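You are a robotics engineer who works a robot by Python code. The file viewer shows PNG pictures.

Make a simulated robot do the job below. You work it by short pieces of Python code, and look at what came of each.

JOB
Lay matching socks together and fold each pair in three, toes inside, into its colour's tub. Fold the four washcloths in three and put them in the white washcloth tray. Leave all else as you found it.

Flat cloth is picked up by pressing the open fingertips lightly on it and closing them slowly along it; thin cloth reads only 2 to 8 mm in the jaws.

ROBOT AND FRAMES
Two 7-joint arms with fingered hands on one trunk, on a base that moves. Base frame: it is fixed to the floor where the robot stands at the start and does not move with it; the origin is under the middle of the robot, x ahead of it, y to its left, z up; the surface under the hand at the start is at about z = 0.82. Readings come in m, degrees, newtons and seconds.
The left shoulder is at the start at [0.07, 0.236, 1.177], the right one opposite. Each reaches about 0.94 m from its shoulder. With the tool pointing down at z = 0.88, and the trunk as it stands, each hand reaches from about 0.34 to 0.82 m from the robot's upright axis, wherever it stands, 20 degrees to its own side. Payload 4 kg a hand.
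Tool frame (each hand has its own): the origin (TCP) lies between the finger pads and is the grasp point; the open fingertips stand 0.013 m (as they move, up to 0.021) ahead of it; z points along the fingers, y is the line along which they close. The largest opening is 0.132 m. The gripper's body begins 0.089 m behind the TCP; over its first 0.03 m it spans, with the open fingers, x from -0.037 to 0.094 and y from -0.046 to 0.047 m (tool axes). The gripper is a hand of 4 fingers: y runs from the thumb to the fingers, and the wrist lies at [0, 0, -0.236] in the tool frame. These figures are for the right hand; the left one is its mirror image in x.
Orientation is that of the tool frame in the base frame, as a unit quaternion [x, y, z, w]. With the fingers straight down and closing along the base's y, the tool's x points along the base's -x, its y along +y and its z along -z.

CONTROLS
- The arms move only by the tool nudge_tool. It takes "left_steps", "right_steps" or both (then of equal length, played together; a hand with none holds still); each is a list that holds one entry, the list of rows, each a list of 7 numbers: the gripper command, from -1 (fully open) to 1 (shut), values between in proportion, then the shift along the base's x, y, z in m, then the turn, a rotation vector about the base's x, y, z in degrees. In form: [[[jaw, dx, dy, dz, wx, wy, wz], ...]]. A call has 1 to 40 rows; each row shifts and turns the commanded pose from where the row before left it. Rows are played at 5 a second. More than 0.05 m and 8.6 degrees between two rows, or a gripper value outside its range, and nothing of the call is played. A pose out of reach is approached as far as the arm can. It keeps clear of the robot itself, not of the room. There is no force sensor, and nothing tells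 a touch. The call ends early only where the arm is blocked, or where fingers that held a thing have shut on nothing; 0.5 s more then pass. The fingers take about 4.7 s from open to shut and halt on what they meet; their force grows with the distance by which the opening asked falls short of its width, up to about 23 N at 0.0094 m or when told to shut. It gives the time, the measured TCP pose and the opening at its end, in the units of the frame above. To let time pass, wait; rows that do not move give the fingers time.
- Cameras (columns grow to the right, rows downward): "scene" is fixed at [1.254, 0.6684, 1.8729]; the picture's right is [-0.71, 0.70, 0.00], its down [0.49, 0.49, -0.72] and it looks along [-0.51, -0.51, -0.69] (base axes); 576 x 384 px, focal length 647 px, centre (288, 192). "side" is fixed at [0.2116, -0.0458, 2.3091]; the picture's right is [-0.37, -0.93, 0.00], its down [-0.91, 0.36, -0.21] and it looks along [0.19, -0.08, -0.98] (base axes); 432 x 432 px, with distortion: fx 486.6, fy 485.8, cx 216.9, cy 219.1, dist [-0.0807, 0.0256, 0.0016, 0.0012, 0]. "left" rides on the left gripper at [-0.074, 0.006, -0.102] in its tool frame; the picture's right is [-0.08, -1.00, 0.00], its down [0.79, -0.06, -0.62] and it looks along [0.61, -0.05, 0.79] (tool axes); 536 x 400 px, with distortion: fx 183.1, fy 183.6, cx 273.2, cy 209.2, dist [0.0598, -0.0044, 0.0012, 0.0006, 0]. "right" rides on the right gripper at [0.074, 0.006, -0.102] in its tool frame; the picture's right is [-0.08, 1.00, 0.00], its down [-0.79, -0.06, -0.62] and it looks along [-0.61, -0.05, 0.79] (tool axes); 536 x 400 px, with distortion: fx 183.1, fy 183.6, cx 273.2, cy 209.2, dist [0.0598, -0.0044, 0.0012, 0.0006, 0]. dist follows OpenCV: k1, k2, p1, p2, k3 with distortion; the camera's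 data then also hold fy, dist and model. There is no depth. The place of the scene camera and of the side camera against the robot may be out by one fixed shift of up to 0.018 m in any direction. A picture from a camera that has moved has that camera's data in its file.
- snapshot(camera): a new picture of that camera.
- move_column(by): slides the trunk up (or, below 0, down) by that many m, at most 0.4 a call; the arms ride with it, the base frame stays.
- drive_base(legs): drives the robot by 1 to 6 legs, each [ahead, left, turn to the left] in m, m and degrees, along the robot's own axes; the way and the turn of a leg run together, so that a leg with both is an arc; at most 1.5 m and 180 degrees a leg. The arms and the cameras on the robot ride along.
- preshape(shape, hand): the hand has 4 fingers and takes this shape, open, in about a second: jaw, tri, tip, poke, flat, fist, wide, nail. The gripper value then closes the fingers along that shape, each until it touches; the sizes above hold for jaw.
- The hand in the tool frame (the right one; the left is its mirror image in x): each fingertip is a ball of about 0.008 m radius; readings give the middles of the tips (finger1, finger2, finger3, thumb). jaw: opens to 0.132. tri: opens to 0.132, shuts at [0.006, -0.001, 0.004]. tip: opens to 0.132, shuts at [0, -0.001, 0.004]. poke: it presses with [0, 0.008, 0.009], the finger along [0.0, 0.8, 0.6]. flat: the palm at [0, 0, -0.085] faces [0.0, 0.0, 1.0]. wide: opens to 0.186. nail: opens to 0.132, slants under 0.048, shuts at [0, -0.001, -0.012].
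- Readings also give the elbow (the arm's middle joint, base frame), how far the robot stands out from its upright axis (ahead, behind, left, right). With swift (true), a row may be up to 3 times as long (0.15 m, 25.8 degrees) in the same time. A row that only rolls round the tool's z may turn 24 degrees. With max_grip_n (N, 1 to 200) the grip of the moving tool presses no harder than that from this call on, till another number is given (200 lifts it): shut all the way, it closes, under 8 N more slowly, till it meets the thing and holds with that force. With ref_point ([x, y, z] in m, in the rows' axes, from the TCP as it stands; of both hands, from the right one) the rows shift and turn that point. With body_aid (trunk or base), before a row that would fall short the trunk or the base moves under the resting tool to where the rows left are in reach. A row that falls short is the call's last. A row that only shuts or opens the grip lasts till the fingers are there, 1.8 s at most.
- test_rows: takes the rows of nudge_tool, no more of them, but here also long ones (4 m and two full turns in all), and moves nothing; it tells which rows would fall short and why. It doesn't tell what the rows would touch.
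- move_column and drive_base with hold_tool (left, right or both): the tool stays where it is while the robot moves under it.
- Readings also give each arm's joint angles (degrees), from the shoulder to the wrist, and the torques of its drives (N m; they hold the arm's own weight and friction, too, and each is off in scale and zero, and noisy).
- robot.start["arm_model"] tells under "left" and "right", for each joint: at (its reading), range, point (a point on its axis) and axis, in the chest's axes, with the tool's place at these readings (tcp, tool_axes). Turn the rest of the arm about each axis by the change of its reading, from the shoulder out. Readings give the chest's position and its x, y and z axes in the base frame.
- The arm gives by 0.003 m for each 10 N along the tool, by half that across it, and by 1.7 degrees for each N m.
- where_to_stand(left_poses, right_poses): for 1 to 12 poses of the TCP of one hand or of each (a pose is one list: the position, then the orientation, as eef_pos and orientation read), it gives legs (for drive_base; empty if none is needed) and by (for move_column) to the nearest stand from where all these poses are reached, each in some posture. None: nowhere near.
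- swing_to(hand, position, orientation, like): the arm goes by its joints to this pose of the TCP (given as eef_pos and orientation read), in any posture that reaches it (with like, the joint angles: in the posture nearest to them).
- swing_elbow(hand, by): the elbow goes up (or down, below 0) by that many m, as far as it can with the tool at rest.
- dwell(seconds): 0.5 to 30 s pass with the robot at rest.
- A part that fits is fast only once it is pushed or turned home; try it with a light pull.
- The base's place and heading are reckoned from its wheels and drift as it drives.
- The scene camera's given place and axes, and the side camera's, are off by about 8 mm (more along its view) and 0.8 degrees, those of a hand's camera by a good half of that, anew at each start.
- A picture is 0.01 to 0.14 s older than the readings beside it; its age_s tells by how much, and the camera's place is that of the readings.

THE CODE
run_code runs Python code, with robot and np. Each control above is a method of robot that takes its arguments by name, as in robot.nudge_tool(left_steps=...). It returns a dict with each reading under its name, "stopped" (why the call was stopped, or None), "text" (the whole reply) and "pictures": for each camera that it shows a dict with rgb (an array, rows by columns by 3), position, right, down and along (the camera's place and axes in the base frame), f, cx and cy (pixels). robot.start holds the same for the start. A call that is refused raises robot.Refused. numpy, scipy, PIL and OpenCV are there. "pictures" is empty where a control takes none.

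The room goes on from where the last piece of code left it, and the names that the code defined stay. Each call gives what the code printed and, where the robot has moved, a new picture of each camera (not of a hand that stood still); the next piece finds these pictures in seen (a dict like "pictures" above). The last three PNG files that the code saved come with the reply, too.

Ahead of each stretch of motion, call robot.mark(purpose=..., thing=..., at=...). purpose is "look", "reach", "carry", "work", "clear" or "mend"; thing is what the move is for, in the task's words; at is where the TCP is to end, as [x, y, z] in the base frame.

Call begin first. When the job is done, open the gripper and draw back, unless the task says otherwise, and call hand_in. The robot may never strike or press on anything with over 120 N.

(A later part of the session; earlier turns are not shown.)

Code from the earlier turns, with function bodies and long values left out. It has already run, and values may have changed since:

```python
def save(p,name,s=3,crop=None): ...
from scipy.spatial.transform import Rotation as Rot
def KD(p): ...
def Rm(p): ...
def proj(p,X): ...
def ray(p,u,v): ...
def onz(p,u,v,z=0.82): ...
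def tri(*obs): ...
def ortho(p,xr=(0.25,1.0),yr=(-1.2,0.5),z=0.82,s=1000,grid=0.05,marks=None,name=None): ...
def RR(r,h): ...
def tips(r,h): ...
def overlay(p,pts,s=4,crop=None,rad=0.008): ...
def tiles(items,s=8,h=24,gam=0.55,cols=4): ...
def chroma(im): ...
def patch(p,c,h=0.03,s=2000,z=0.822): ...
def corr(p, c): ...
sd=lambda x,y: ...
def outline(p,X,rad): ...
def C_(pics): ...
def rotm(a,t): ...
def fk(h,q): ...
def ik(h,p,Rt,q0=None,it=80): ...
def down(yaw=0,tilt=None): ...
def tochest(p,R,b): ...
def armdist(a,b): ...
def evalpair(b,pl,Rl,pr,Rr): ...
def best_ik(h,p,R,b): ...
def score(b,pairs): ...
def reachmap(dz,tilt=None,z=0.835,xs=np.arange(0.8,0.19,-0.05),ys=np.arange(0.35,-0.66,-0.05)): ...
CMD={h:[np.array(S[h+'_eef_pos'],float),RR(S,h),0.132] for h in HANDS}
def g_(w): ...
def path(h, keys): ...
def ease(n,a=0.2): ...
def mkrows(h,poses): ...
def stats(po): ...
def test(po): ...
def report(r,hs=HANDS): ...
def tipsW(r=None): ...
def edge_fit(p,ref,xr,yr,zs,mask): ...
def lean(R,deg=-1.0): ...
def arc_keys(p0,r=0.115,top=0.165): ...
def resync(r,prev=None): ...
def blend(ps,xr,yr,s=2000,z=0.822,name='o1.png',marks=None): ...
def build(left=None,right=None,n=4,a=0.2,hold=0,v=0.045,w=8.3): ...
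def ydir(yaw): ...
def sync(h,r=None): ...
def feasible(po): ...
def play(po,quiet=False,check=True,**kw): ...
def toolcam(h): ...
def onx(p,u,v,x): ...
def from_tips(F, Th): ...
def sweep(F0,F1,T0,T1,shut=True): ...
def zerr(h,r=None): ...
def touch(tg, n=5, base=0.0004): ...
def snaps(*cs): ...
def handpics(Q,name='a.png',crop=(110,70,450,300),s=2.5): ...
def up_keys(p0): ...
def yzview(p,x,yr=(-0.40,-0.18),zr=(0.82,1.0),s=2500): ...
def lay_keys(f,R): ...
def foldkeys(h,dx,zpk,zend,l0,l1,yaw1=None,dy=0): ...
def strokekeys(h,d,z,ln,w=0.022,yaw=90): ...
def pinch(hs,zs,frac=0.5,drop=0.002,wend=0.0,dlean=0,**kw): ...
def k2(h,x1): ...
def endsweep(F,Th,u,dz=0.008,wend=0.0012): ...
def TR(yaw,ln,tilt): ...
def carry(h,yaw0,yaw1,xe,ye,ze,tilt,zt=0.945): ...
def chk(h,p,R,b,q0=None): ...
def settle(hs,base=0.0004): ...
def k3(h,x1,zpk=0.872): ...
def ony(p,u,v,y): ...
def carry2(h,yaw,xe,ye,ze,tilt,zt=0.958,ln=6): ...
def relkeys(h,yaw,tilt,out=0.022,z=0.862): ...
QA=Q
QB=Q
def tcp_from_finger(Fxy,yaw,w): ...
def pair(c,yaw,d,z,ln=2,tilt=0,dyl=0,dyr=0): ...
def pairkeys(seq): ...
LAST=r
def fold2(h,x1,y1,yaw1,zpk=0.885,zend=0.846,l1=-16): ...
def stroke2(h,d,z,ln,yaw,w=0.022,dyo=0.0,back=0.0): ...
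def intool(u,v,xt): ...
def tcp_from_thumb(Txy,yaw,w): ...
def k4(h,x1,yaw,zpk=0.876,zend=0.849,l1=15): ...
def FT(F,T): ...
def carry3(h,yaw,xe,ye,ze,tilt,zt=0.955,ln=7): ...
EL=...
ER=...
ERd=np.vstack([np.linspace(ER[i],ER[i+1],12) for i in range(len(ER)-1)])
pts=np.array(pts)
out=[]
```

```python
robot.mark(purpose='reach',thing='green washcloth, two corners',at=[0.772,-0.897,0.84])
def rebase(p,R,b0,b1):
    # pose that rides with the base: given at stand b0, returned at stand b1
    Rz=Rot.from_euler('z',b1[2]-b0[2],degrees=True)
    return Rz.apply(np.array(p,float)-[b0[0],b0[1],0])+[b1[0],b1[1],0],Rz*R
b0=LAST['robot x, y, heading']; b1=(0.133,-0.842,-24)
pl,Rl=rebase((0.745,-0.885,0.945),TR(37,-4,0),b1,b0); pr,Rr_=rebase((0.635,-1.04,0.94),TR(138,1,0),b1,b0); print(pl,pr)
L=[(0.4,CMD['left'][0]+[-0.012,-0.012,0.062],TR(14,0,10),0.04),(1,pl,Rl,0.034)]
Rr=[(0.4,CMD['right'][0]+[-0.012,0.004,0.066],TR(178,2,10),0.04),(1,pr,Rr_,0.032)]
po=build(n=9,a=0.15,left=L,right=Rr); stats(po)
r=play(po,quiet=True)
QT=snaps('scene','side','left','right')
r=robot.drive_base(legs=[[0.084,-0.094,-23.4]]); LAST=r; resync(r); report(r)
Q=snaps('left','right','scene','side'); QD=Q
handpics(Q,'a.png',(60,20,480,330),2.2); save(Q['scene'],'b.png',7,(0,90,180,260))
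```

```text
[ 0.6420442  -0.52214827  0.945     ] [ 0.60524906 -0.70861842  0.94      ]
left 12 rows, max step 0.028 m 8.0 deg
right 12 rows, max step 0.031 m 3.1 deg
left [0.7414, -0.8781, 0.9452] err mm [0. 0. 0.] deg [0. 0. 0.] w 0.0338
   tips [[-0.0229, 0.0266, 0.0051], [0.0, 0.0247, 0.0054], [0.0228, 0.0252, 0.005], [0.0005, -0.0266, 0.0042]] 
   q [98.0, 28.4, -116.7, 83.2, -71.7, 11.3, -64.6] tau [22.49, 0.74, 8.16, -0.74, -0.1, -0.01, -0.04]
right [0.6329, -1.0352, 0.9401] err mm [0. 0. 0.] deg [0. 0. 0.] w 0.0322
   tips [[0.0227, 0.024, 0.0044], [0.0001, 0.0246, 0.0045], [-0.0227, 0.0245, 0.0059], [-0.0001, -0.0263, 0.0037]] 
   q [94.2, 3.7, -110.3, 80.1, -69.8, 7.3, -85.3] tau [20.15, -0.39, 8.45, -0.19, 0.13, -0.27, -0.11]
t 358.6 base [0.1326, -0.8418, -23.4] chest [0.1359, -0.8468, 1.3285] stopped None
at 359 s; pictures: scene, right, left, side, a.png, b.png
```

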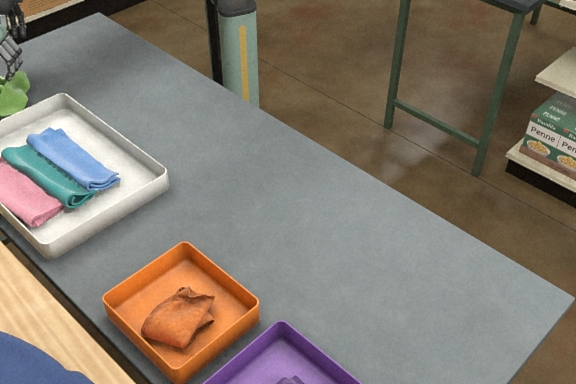

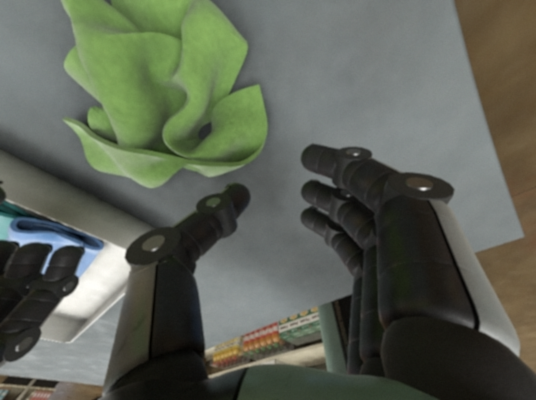

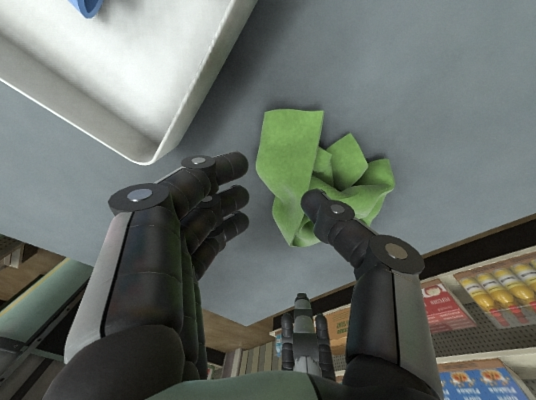

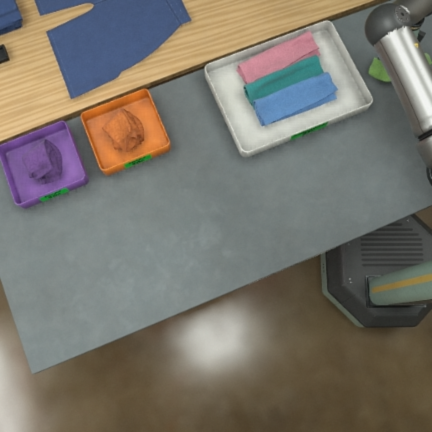

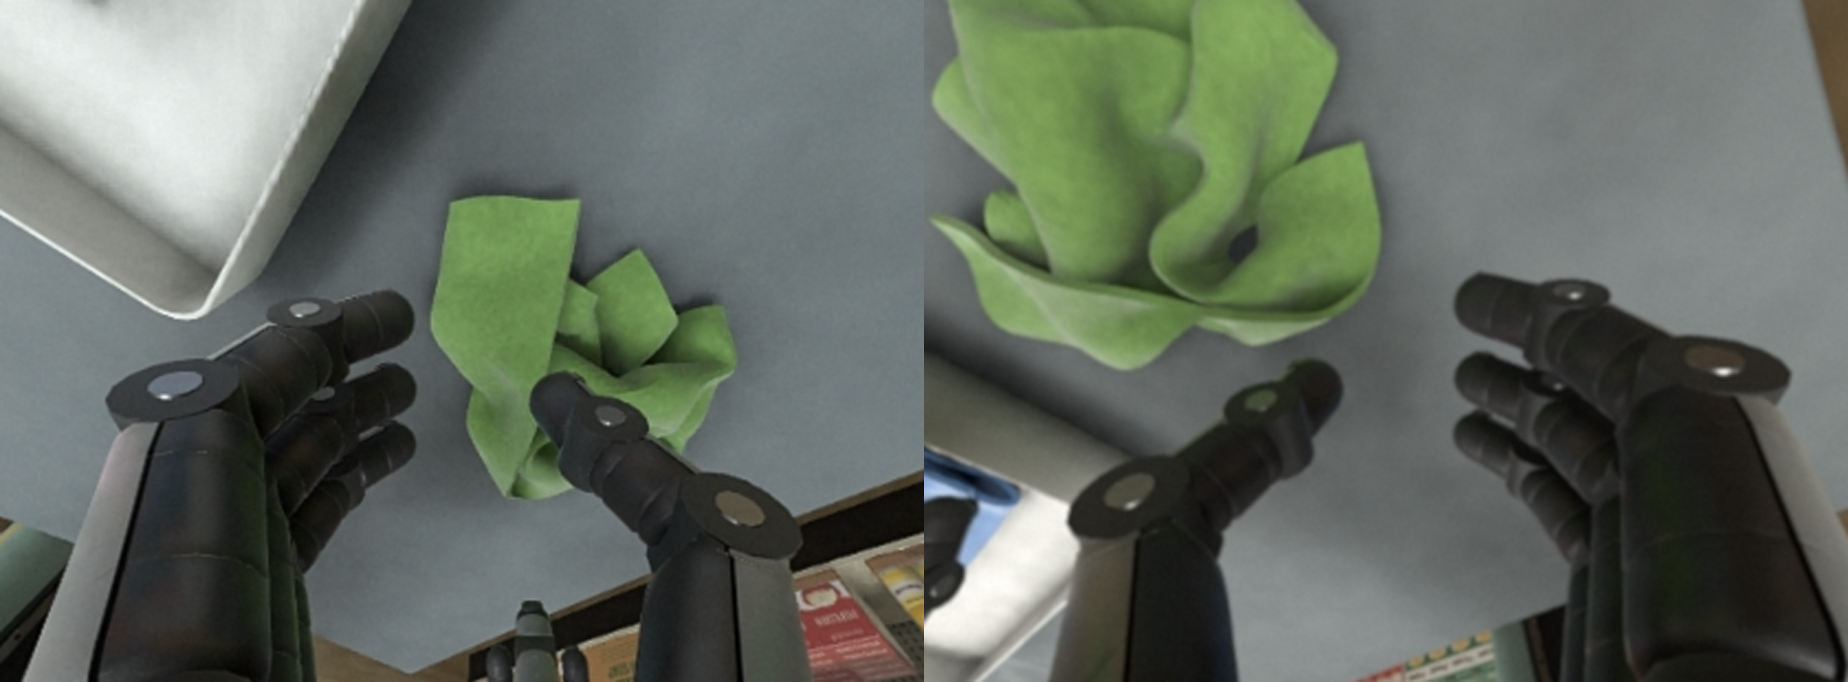

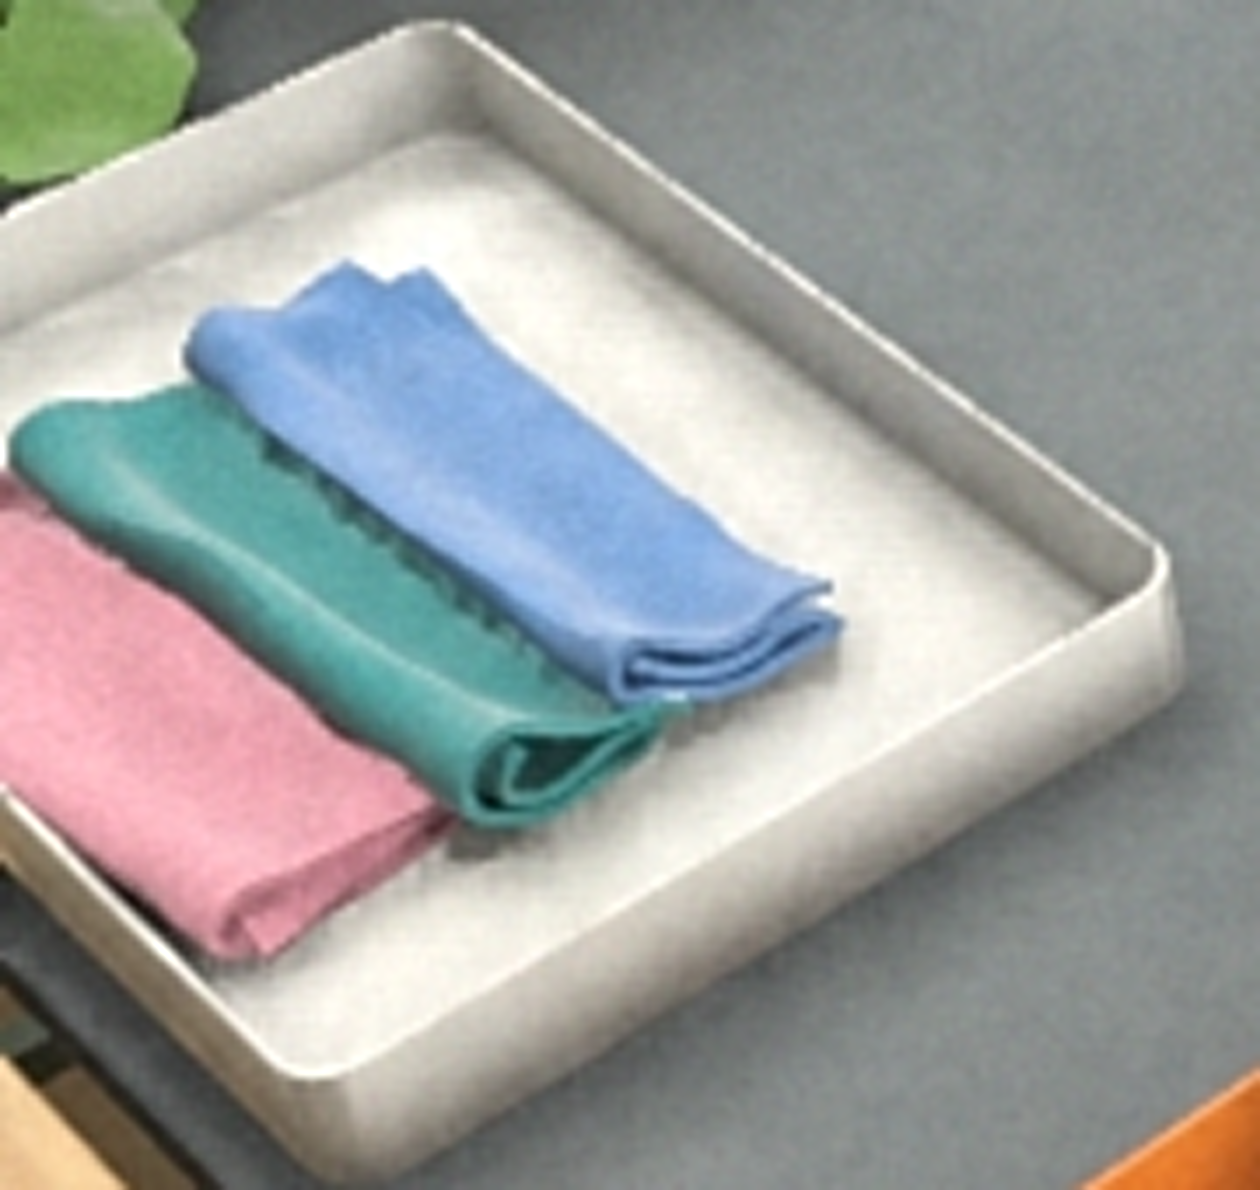

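```python
g1=tri((Q['left'],322.9,110.2),(Q['right'],63.0,118.3)); g2=onz(Q['right'],258.8,84.2,0.825); print(g1,g2,onz(Q['left'],322.9,110.2,0.828))
d1=onz(Q['left'],322.9,110.2,0.828)[:2]-np.array([0.7992,-0.8875]); d2=g2[:2]-np.array([0.6815,-1.0546]); print(d1,d2)
L=[(1,[0.772+d1[0],-0.899+d1[1],0.885],TR(37,-12,0),0.032)]
Rr=[(1,[0.657+d2[0],-1.028+d2[1],0.885],TR(138,1,0),0.031)]
r=play(build(n=5,a=0.25,left=L,right=Rr))
Q=snaps('left','right'); QE=Q
handpics(Q,'a.png',(110,50,450,300),2.7)
blend([Q['left'],Q['right']],(0.60,0.86),(-1.10,-0.80),3000,0.832,'o1.png',tipsW())
```

```text
(array([ 0.79879016, -0.88810725,  0.82459249]), [0.002175844870426586, 0.0021758448704263483]) [ 0.68102147 -1.05828998  0.825     ] [ 0.79687331 -0.88626757  0.828     ]
[-0.00232669  0.00123243] [-0.00047853 -0.00368998]
left [0.7695, -0.8975, 0.885] err mm [-0.2  0.3  0. ] deg [ 0.   0.2 -0.2] w 0.0314
   tips [[-0.0228, 0.0239, 0.0051], [0.0, 0.025, 0.0052], [0.0228, 0.0252, 0.005], [-0.0001, -0.0259, 0.0039]] 
   q [89.4, 10.6, -124.6, 51.9, -73.6, 23.1, -77.9] tau [24.69, 0.87, 5.61, -2.04, -0.24, 0.0, -0.05]
right [0.656, -1.0304, 0.8849] err mm [-0.5  1.3 -0.1] deg [0.1 0.3 0.2] w 0.0308
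   tips [[0.0226, 0.0224, 0.0051], [0.0006, 0.0241, 0.0054], [-0.0229, 0.0235, 0.0063], [0.0004, -0.025, 0.0045]] 
   q [88.5, -1.9, -114.3, 67.6, -65.9, 7.6, -89.9] tau [19.91, -0.67, 7.36, -0.34, 0.25, -0.26, -0.11]
t 360.1 base [0.1325, -0.8418, -23.3] chest [0.1359, -0.8461, 1.3284] stopped None
at 360 s; pictures: scene, right, left, side, a.png, o1.png
```

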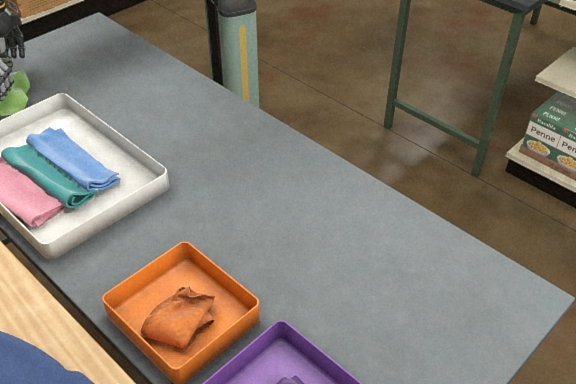

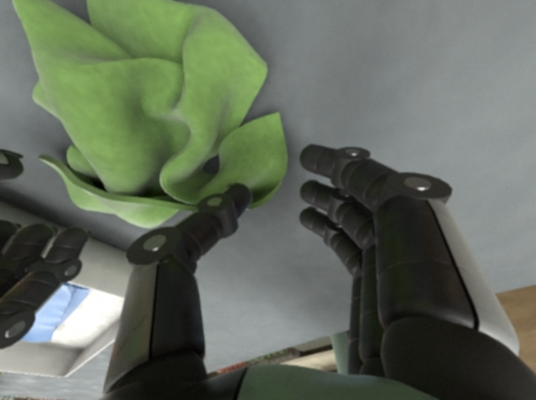

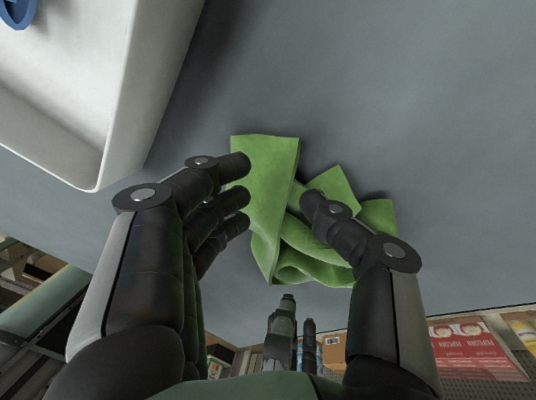

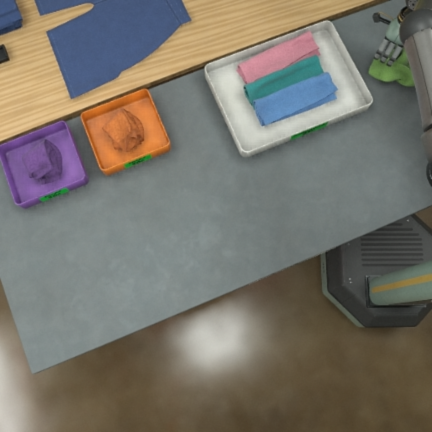

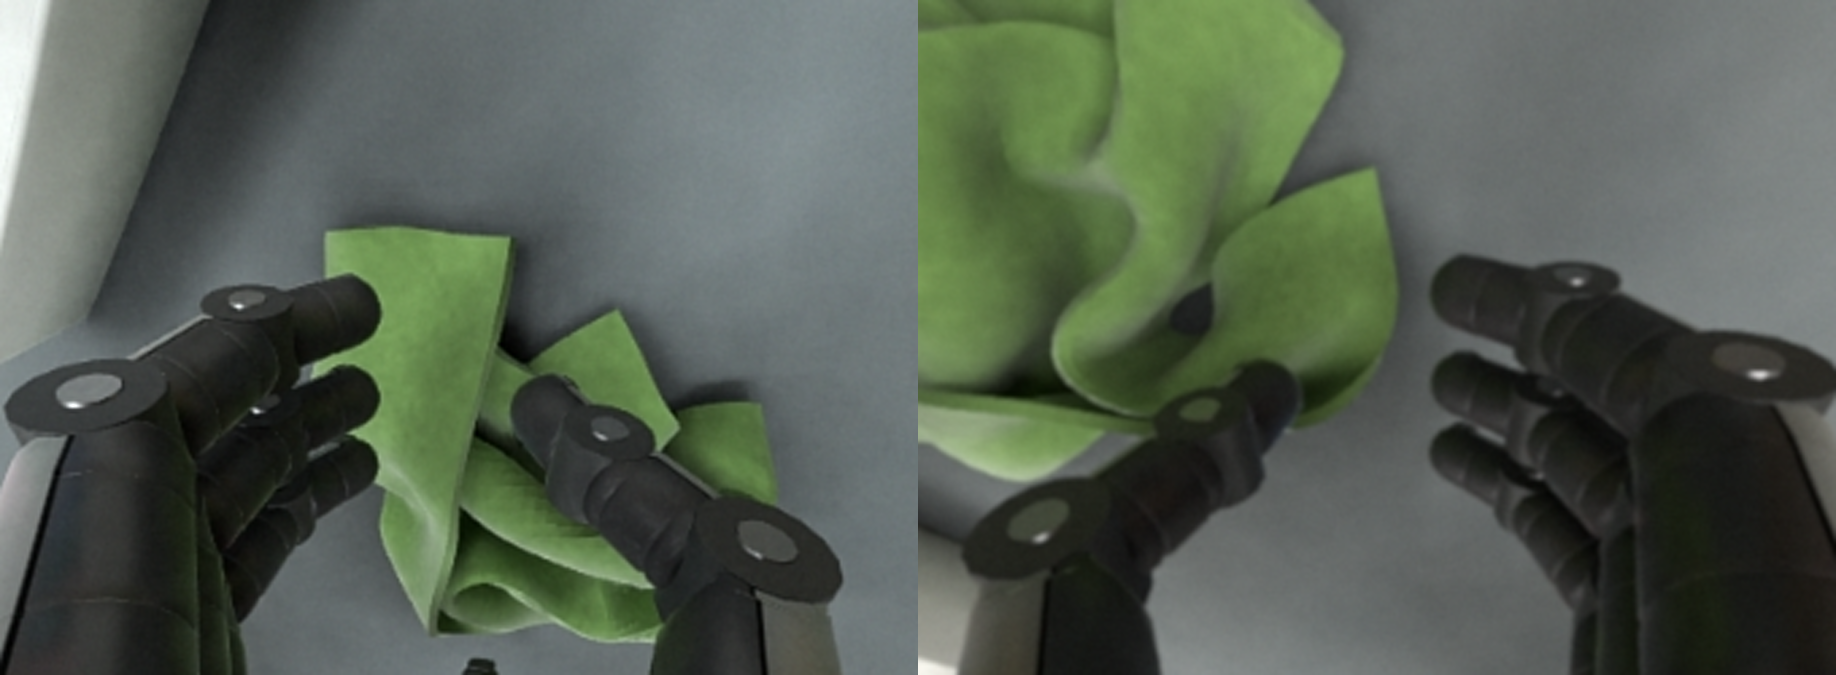

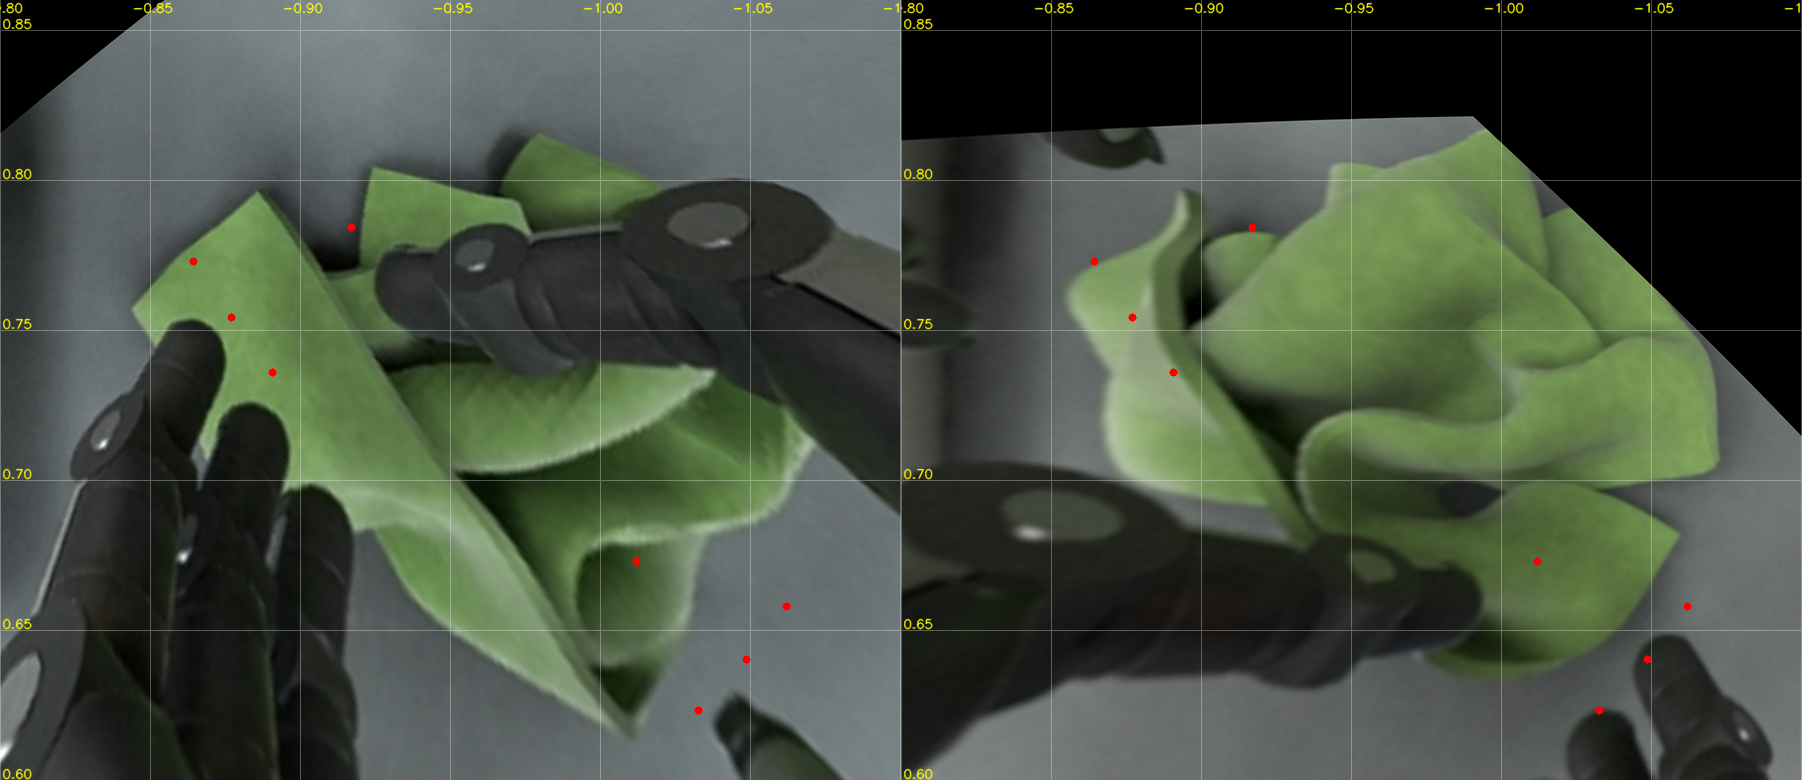

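```python
E1=np.array([0.778,-0.9005]); n1=np.array([0.6,-0.8])
T0=np.r_[E1+0.013*n1,0.8305]; F0=np.r_[E1-0.034*n1,0.841]
pl,Rl,wl=from_tips(F0,T0); print(pl,wl)
pr=np.r_[tcp_from_finger((0.6445,-1.0505),139,0.032),0.8318]
r=play(build(n=6,a=0.25,left=[(0.5,pl+[0,0,0.02],Rl,wl),(1,pl,Rl,wl)],right=[(0.5,pr+[0,0,0.022],TR(139,0,0),0.032),(1,pr,TR(139,0,0),0.032)]))
Q=snaps('left','right')
handpics(Q,'a.png',(150,80,410,280),3.5)
```

```text
[ 0.77190161 -0.89236882  0.83995117] 0.030658592172113967
left [0.7722, -0.8926, 0.8408] err mm [ 0.3 -0.2  0.8] deg [ 0.2 -0.1 -0.1] w 0.0308
   tips [[-0.0228, 0.0239, 0.0051], [-0.0003, 0.0244, 0.0045], [0.0226, 0.0238, 0.0053], [-0.0005, -0.0244, 0.0039]] 
   q [82.6, 2.8, -131.9, 36.0, -72.3, 30.1, -83.2] tau [22.88, 0.09, 3.26, -2.89, -0.26, -0.03, -0.03]
right [0.6609, -1.031, 0.8362] err mm [0.7 1.4 4.4] deg [ 0.3 -0.2  0.1] w 0.0321
   tips [[0.0231, 0.0243, 0.0045], [0.0006, 0.0241, 0.0054], [-0.0229, 0.0235, 0.0063], [0.0, -0.0249, 0.0031]] 
   q [83.4, -5.7, -118.2, 58.9, -62.3, 7.9, -94.1] tau [15.59, -0.36, 4.6, -0.16, -0.15, -0.43, -0.13]
t 361.7 base [0.1325, -0.8418, -23.3] chest [0.1344, -0.8455, 1.3285] stopped None
at 362 s; pictures: scene, right, left, side, a.png
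```

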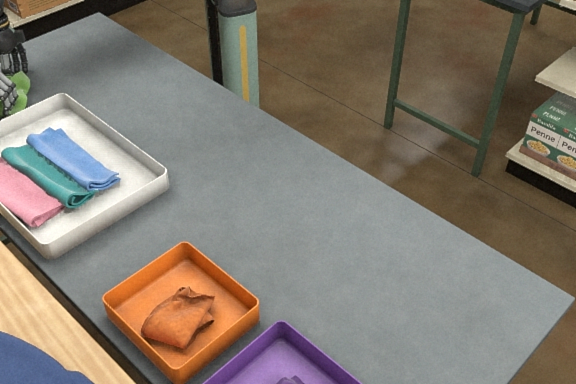

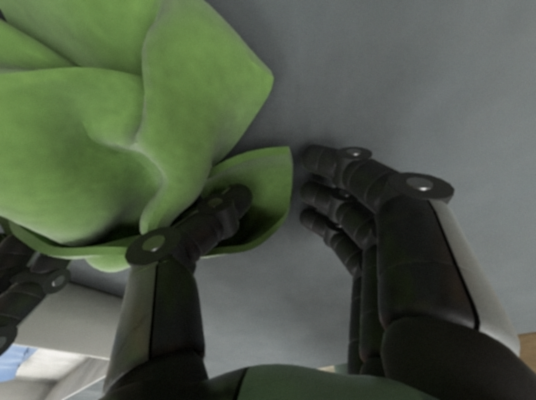

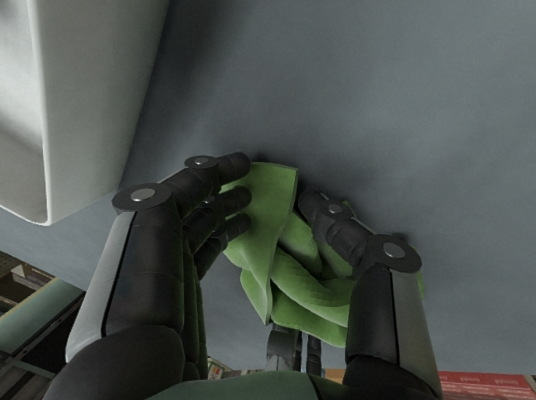

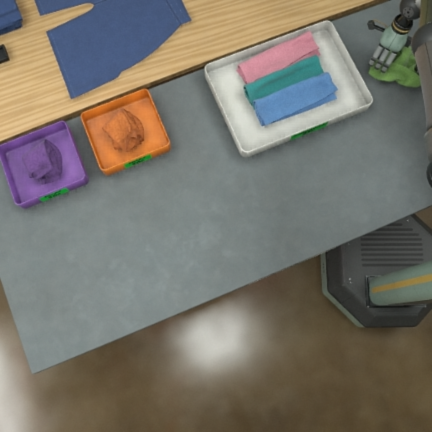

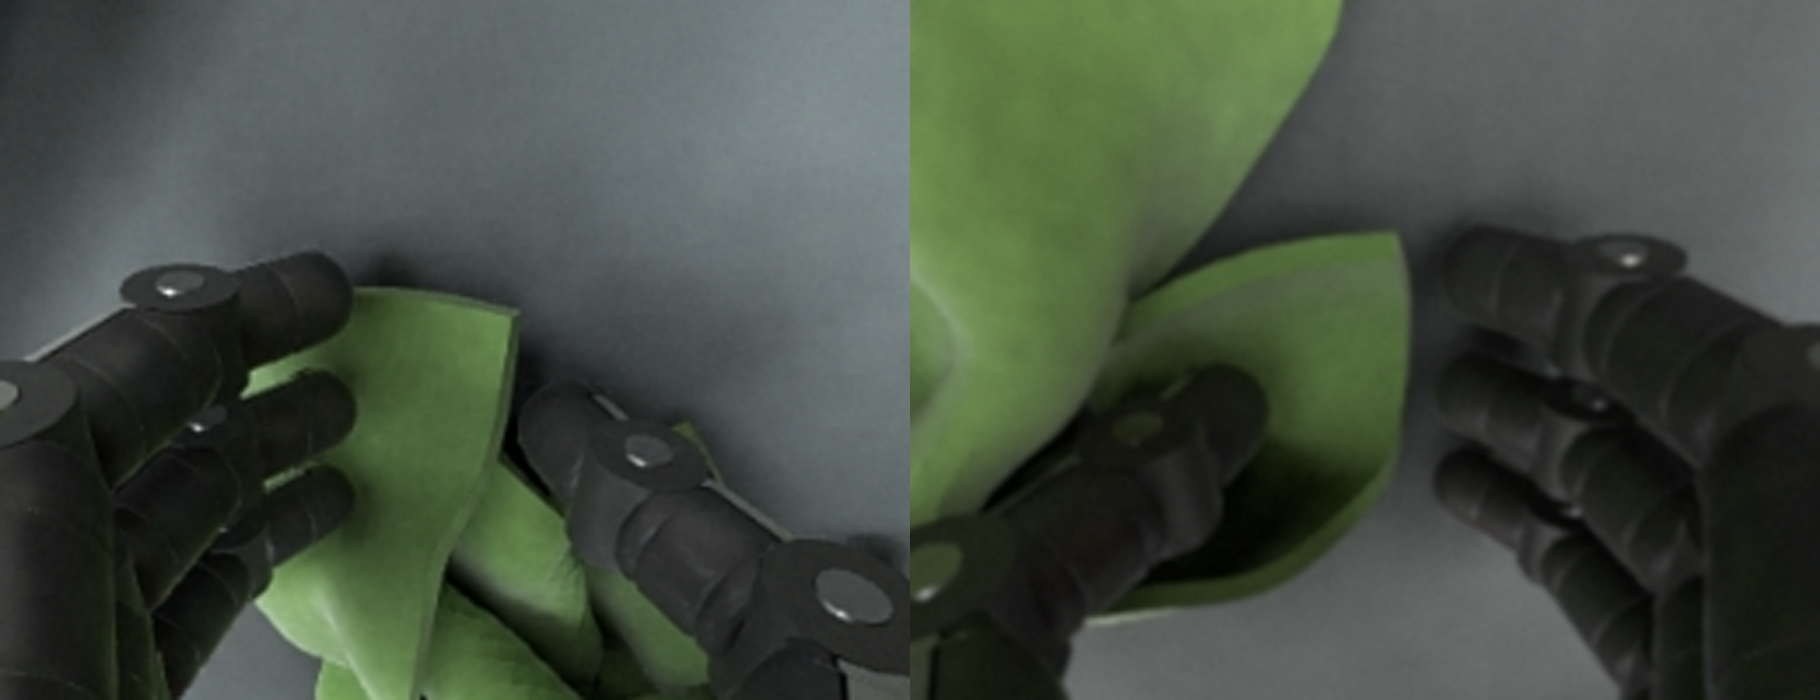

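```python
robot.mark(purpose='work',thing='green washcloth, pinch two corners',at=[0.763,-0.88,0.845])
kl=[(0.1,*from_tips(np.r_[E1-0.034*n1,0.8395],np.r_[E1+0.012*n1,0.8295])),
    (0.55,*from_tips(np.r_[E1-0.033*n1,0.8385],np.r_[E1-0.003*n1,0.8305]))]
pe,Re,_=from_tips(np.r_[E1-0.031*n1,0.840],np.r_[E1-0.013*n1,0.8375])
kl.append((1,pe,Re,0.0012))
p,R,w=CMD['right']; y=ydir(139)
kr=[(0.1,[p[0],p[1],0.8342],None,w),(1,np.r_[p[:2]-y*w*0.35,0.8325],lean(R,-0.5),0.0012)]
po=build(n=9,a=0,hold=2,left=kl,right=kr)
r=play(po)
Q=snaps('left','right')
handpics(Q,'a.png',(150,80,410,280),3.5)
```

```text
left [0.7647, -0.8824, 0.8438] err mm [-0.2  0.6  0.5] deg [ 0.4 -0.1 -0.1] w 0.0058
   tips [[-0.0232, 0.0069, 0.0027], [0.0008, 0.0135, 0.0054], [0.0229, 0.0057, 0.003], [0.0, -0.005, 0.0]] 
   q [84.7, 13.0, -122.0, 52.1, -71.2, 17.5, -78.5] tau [23.4, -0.22, 5.53, -2.33, -0.32, 0.13, -0.09]
right [0.6673, -1.023, 0.8354] err mm [-0.3  0.9  2.9] deg [-0.2  0.4 -0.1] w 0.003
   tips [[0.0229, -0.0001, 0.0005], [-0.0004, 0.0159, 0.0062], [-0.0233, -0.0024, -0.0001], [-0.0005, -0.002, -0.0001]] 
   q [82.9, -9.2, -119.2, 53.8, -63.7, 10.0, -94.9] tau [17.47, -2.45, 5.32, -0.84, 0.49, -0.24, -0.2]
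t 364.4 base [0.1325, -0.8418, -23.3] chest [0.1349, -0.8452, 1.3286] stopped None
at 366 s; pictures: scene, right, left, side, a.png
```

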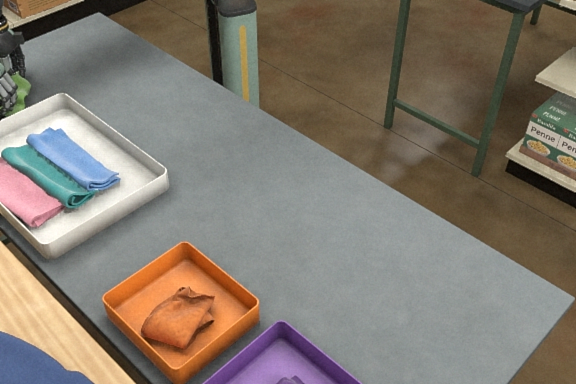

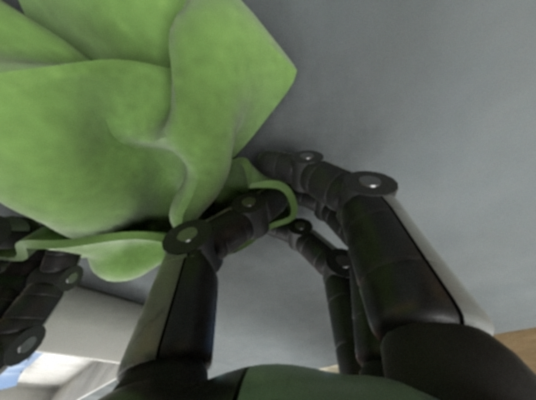

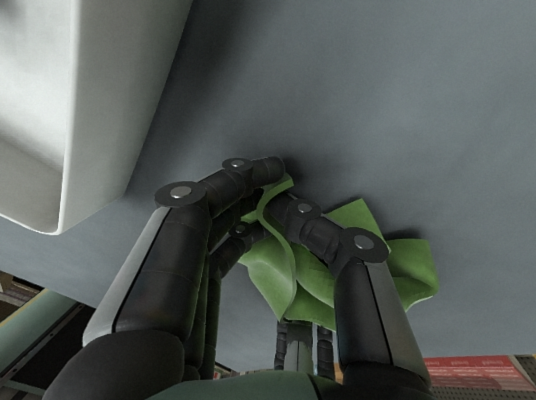

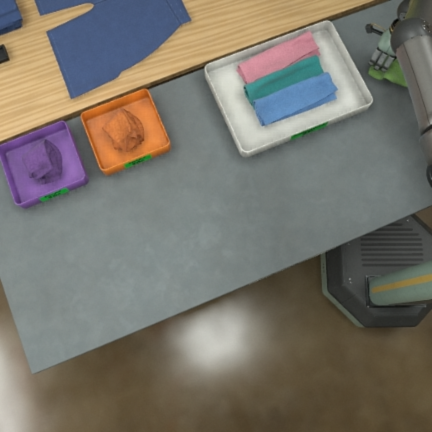

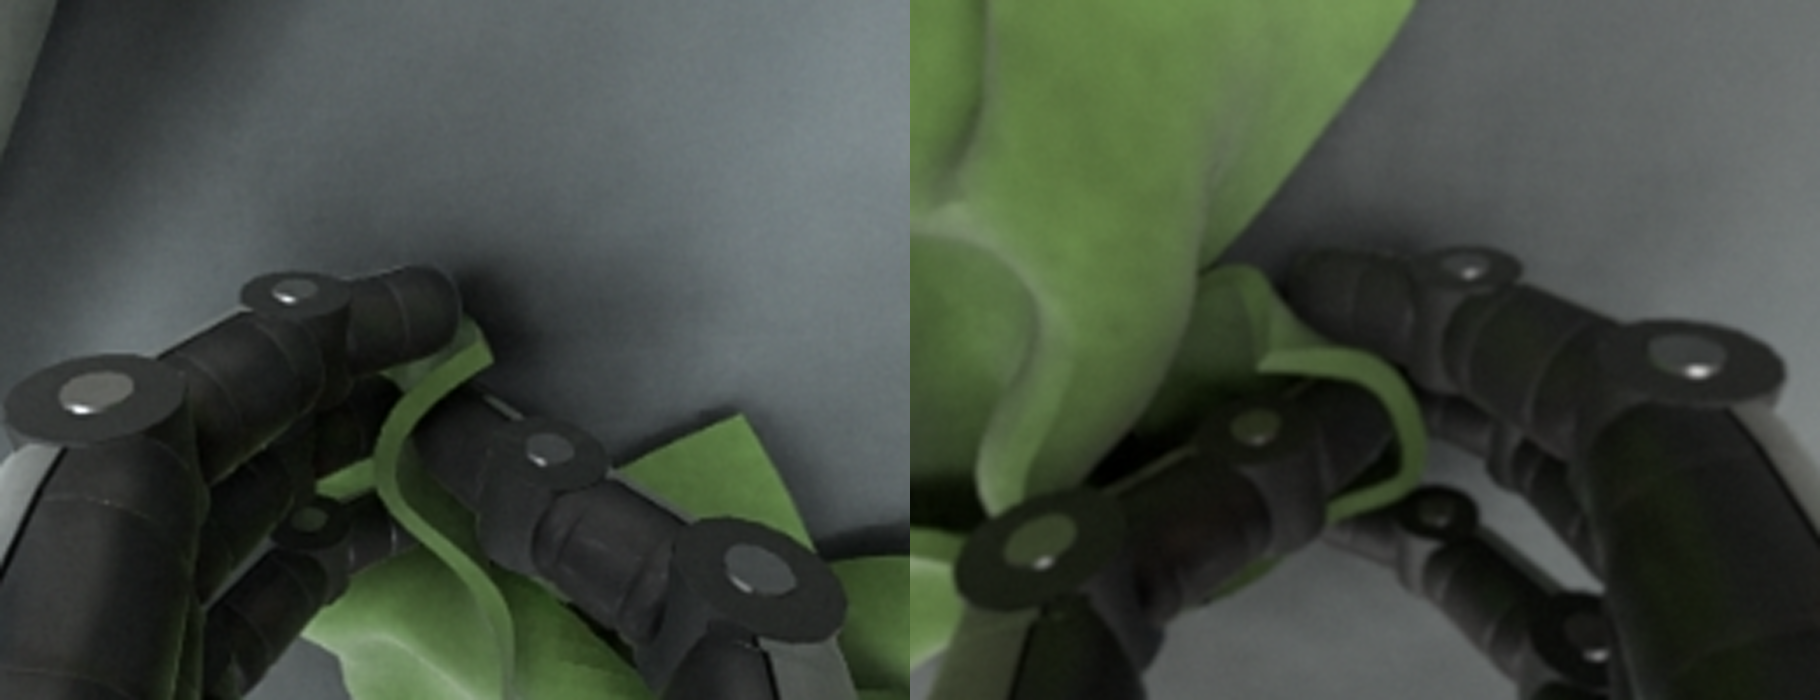

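```python
robot.mark(purpose='work',thing='green washcloth, shake out by two corners',at=[0.64,-0.96,1.16])
b0=LAST['robot x, y, heading']; bF=(0.066,-0.735,0.0)
cT,_=rebase((0.575,-0.751,0),down(90),bF,b0); yT=90+b0[2]; print(cT,yT)
seq=[(0.28,pair((0.706,-0.958),54,0.19,0.905,1,0,-12,50)),(0.62,pair((0.66,-0.985),59,0.21,1.04,4,0,-3,14)),(1,pair(cT[:2],yT,0.217,1.16,5))]
po=build(n=15,a=0.2,**pairkeys(seq)); stats(po)
r=play(po)
Q=snaps('left','right','scene','side')
handpics(Q,'a.png',(60,20,480,350),2.2); save(Q['scene'],'b.png',8,(0,0,160,110))
```

```text
[ 0.59366048 -1.0578278   0.        ] 66.7
left 19 rows, max step 0.031 m 3.1 deg
right 19 rows, max step 0.031 m 8.2 deg
left [0.6339, -0.9598, 1.1611] err mm [-2.7 -1.6  1.1] deg [-0.   0.1  0. ] w 0.0016
   tips [[-0.023, 0.0025, 0.0024], [0.0003, 0.0128, 0.0069], [0.023, 0.0062, 0.004], [0.0001, -0.0028, 0.001]] 
   q [128.6, 22.7, -114.1, 107.9, -70.6, 26.1, -7.0] tau [17.74, 3.28, 4.46, -3.36, -2.39, -0.09, -0.1]
right [0.5507, -1.1541, 1.1629] err mm [-0.   3.4  1.9] deg [0.1 0.1 0.4] w 0.0
   tips [[0.0229, -0.0039, 0.0007], [-0.0002, 0.016, 0.0072], [-0.0232, -0.0034, 0.0017], [-0.0006, 0.0001, 0.0005]] 
   q [129.8, 26.3, -115.7, 109.5, -70.9, 26.1, -9.7] tau [16.13, 0.6, 4.46, -3.58, -2.49, -0.6, -0.03]
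t 371.2 base [0.1326, -0.8418, -23.3] chest [0.1342, -0.846, 1.3284] stopped None
at 372 s; pictures: scene, right, left, side, a.png, b.png
```

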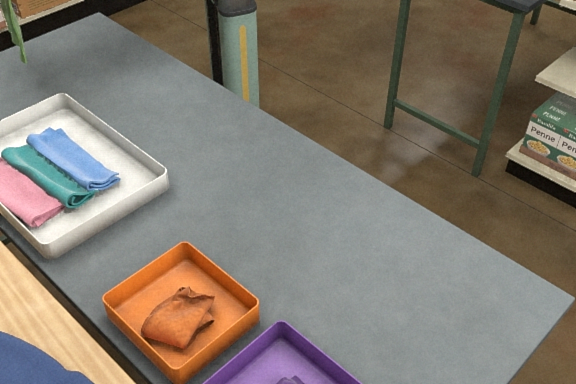

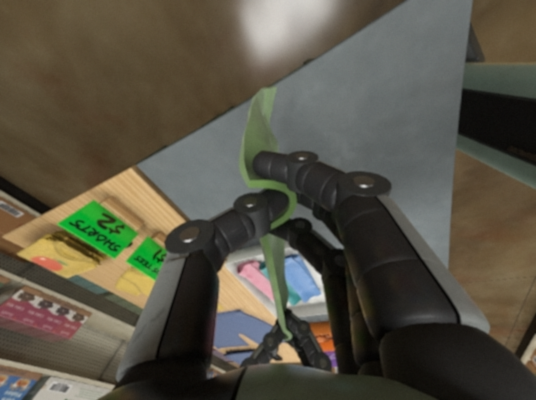

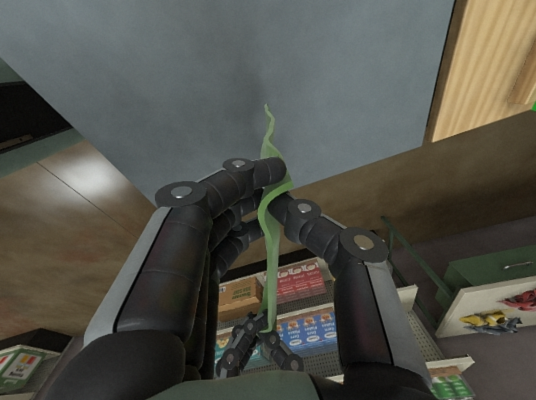

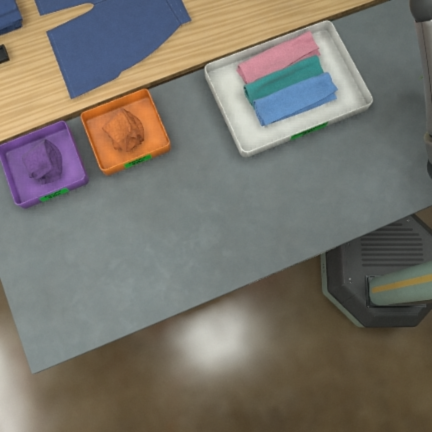

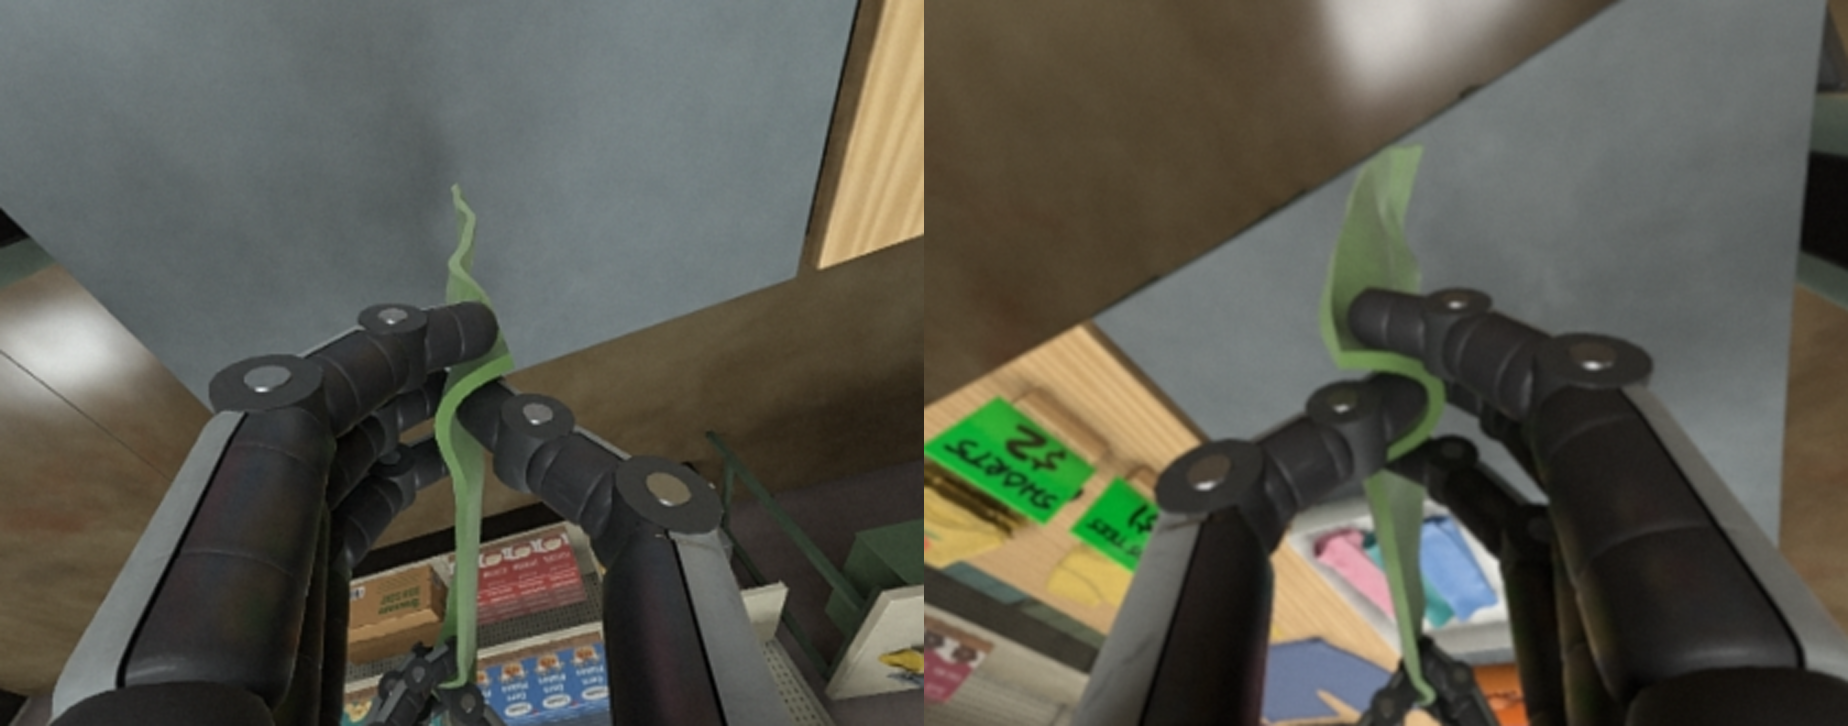

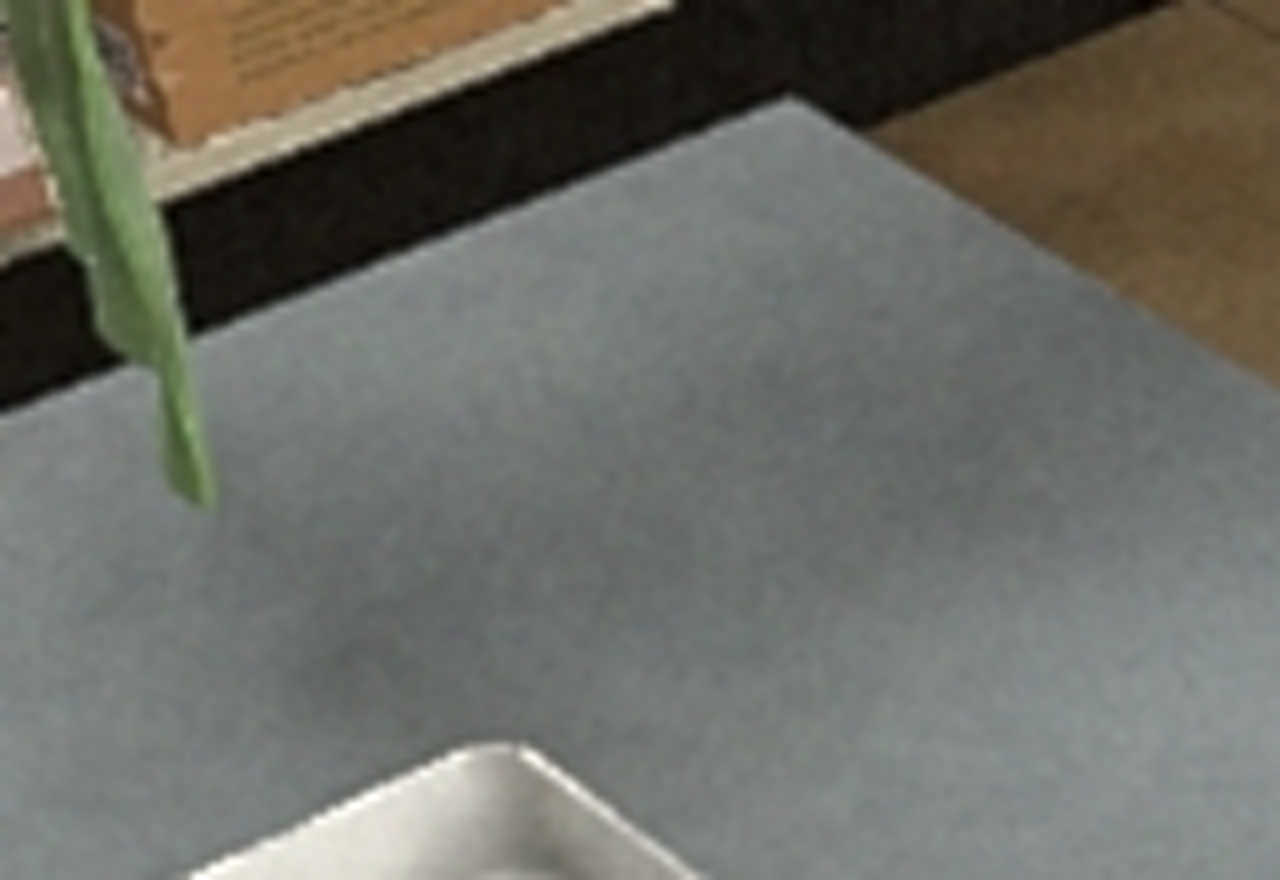

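```python
robot.mark(purpose='carry',thing='green washcloth to the folding place',at=[0.575,-0.647,1.16])
r=play(build(n=1,a=0,**pairkeys([(1,pair(cT[:2],yT,0.208,1.16,5))])),quiet=True)
r=robot.drive_base(legs=[[-0.084,0.094,23.1]]); LAST=r; resync(r); report(r)
Q=snaps('left','right','scene','side')
save(Q['scene'],'b.png',6,(0,0,220,170))
handpics(Q,'a.png',(60,20,480,350),2.2)
```

```text
left [0.5789, -0.6488, 1.1604] err mm [0. 0. 0.] deg [0. 0. 0.] w 0.0016
   tips [[-0.023, 0.0025, 0.0024], [-0.0003, 0.0144, 0.0073], [0.023, 0.0062, 0.004], [-0.0001, -0.0032, 0.0011]] 
   q [128.3, 22.2, -114.0, 107.3, -70.8, 26.1, -7.0] tau [17.66, 0.92, 6.4, -4.0, -0.58, -0.03, -0.11]
right [0.5761, -0.8549, 1.162] err mm [0. 0. 0.] deg [0. 0. 0.] w 0.0
   tips [[0.0229, -0.0039, 0.0007], [-0.0002, 0.016, 0.0072], [-0.0231, -0.0038, 0.0017], [-0.0006, 0.0001, 0.0005]] 
   q [129.5, 25.7, -115.5, 109.2, -71.1, 26.0, -9.4] tau [15.67, -0.44, 6.47, -3.51, -0.66, -0.4, -0.16]
t 375.5 base [0.0692, -0.732, -0.8] chest [0.0728, -0.7323, 1.3286] stopped None
at 378 s; pictures: scene, right, left, side, b.png, a.png
```

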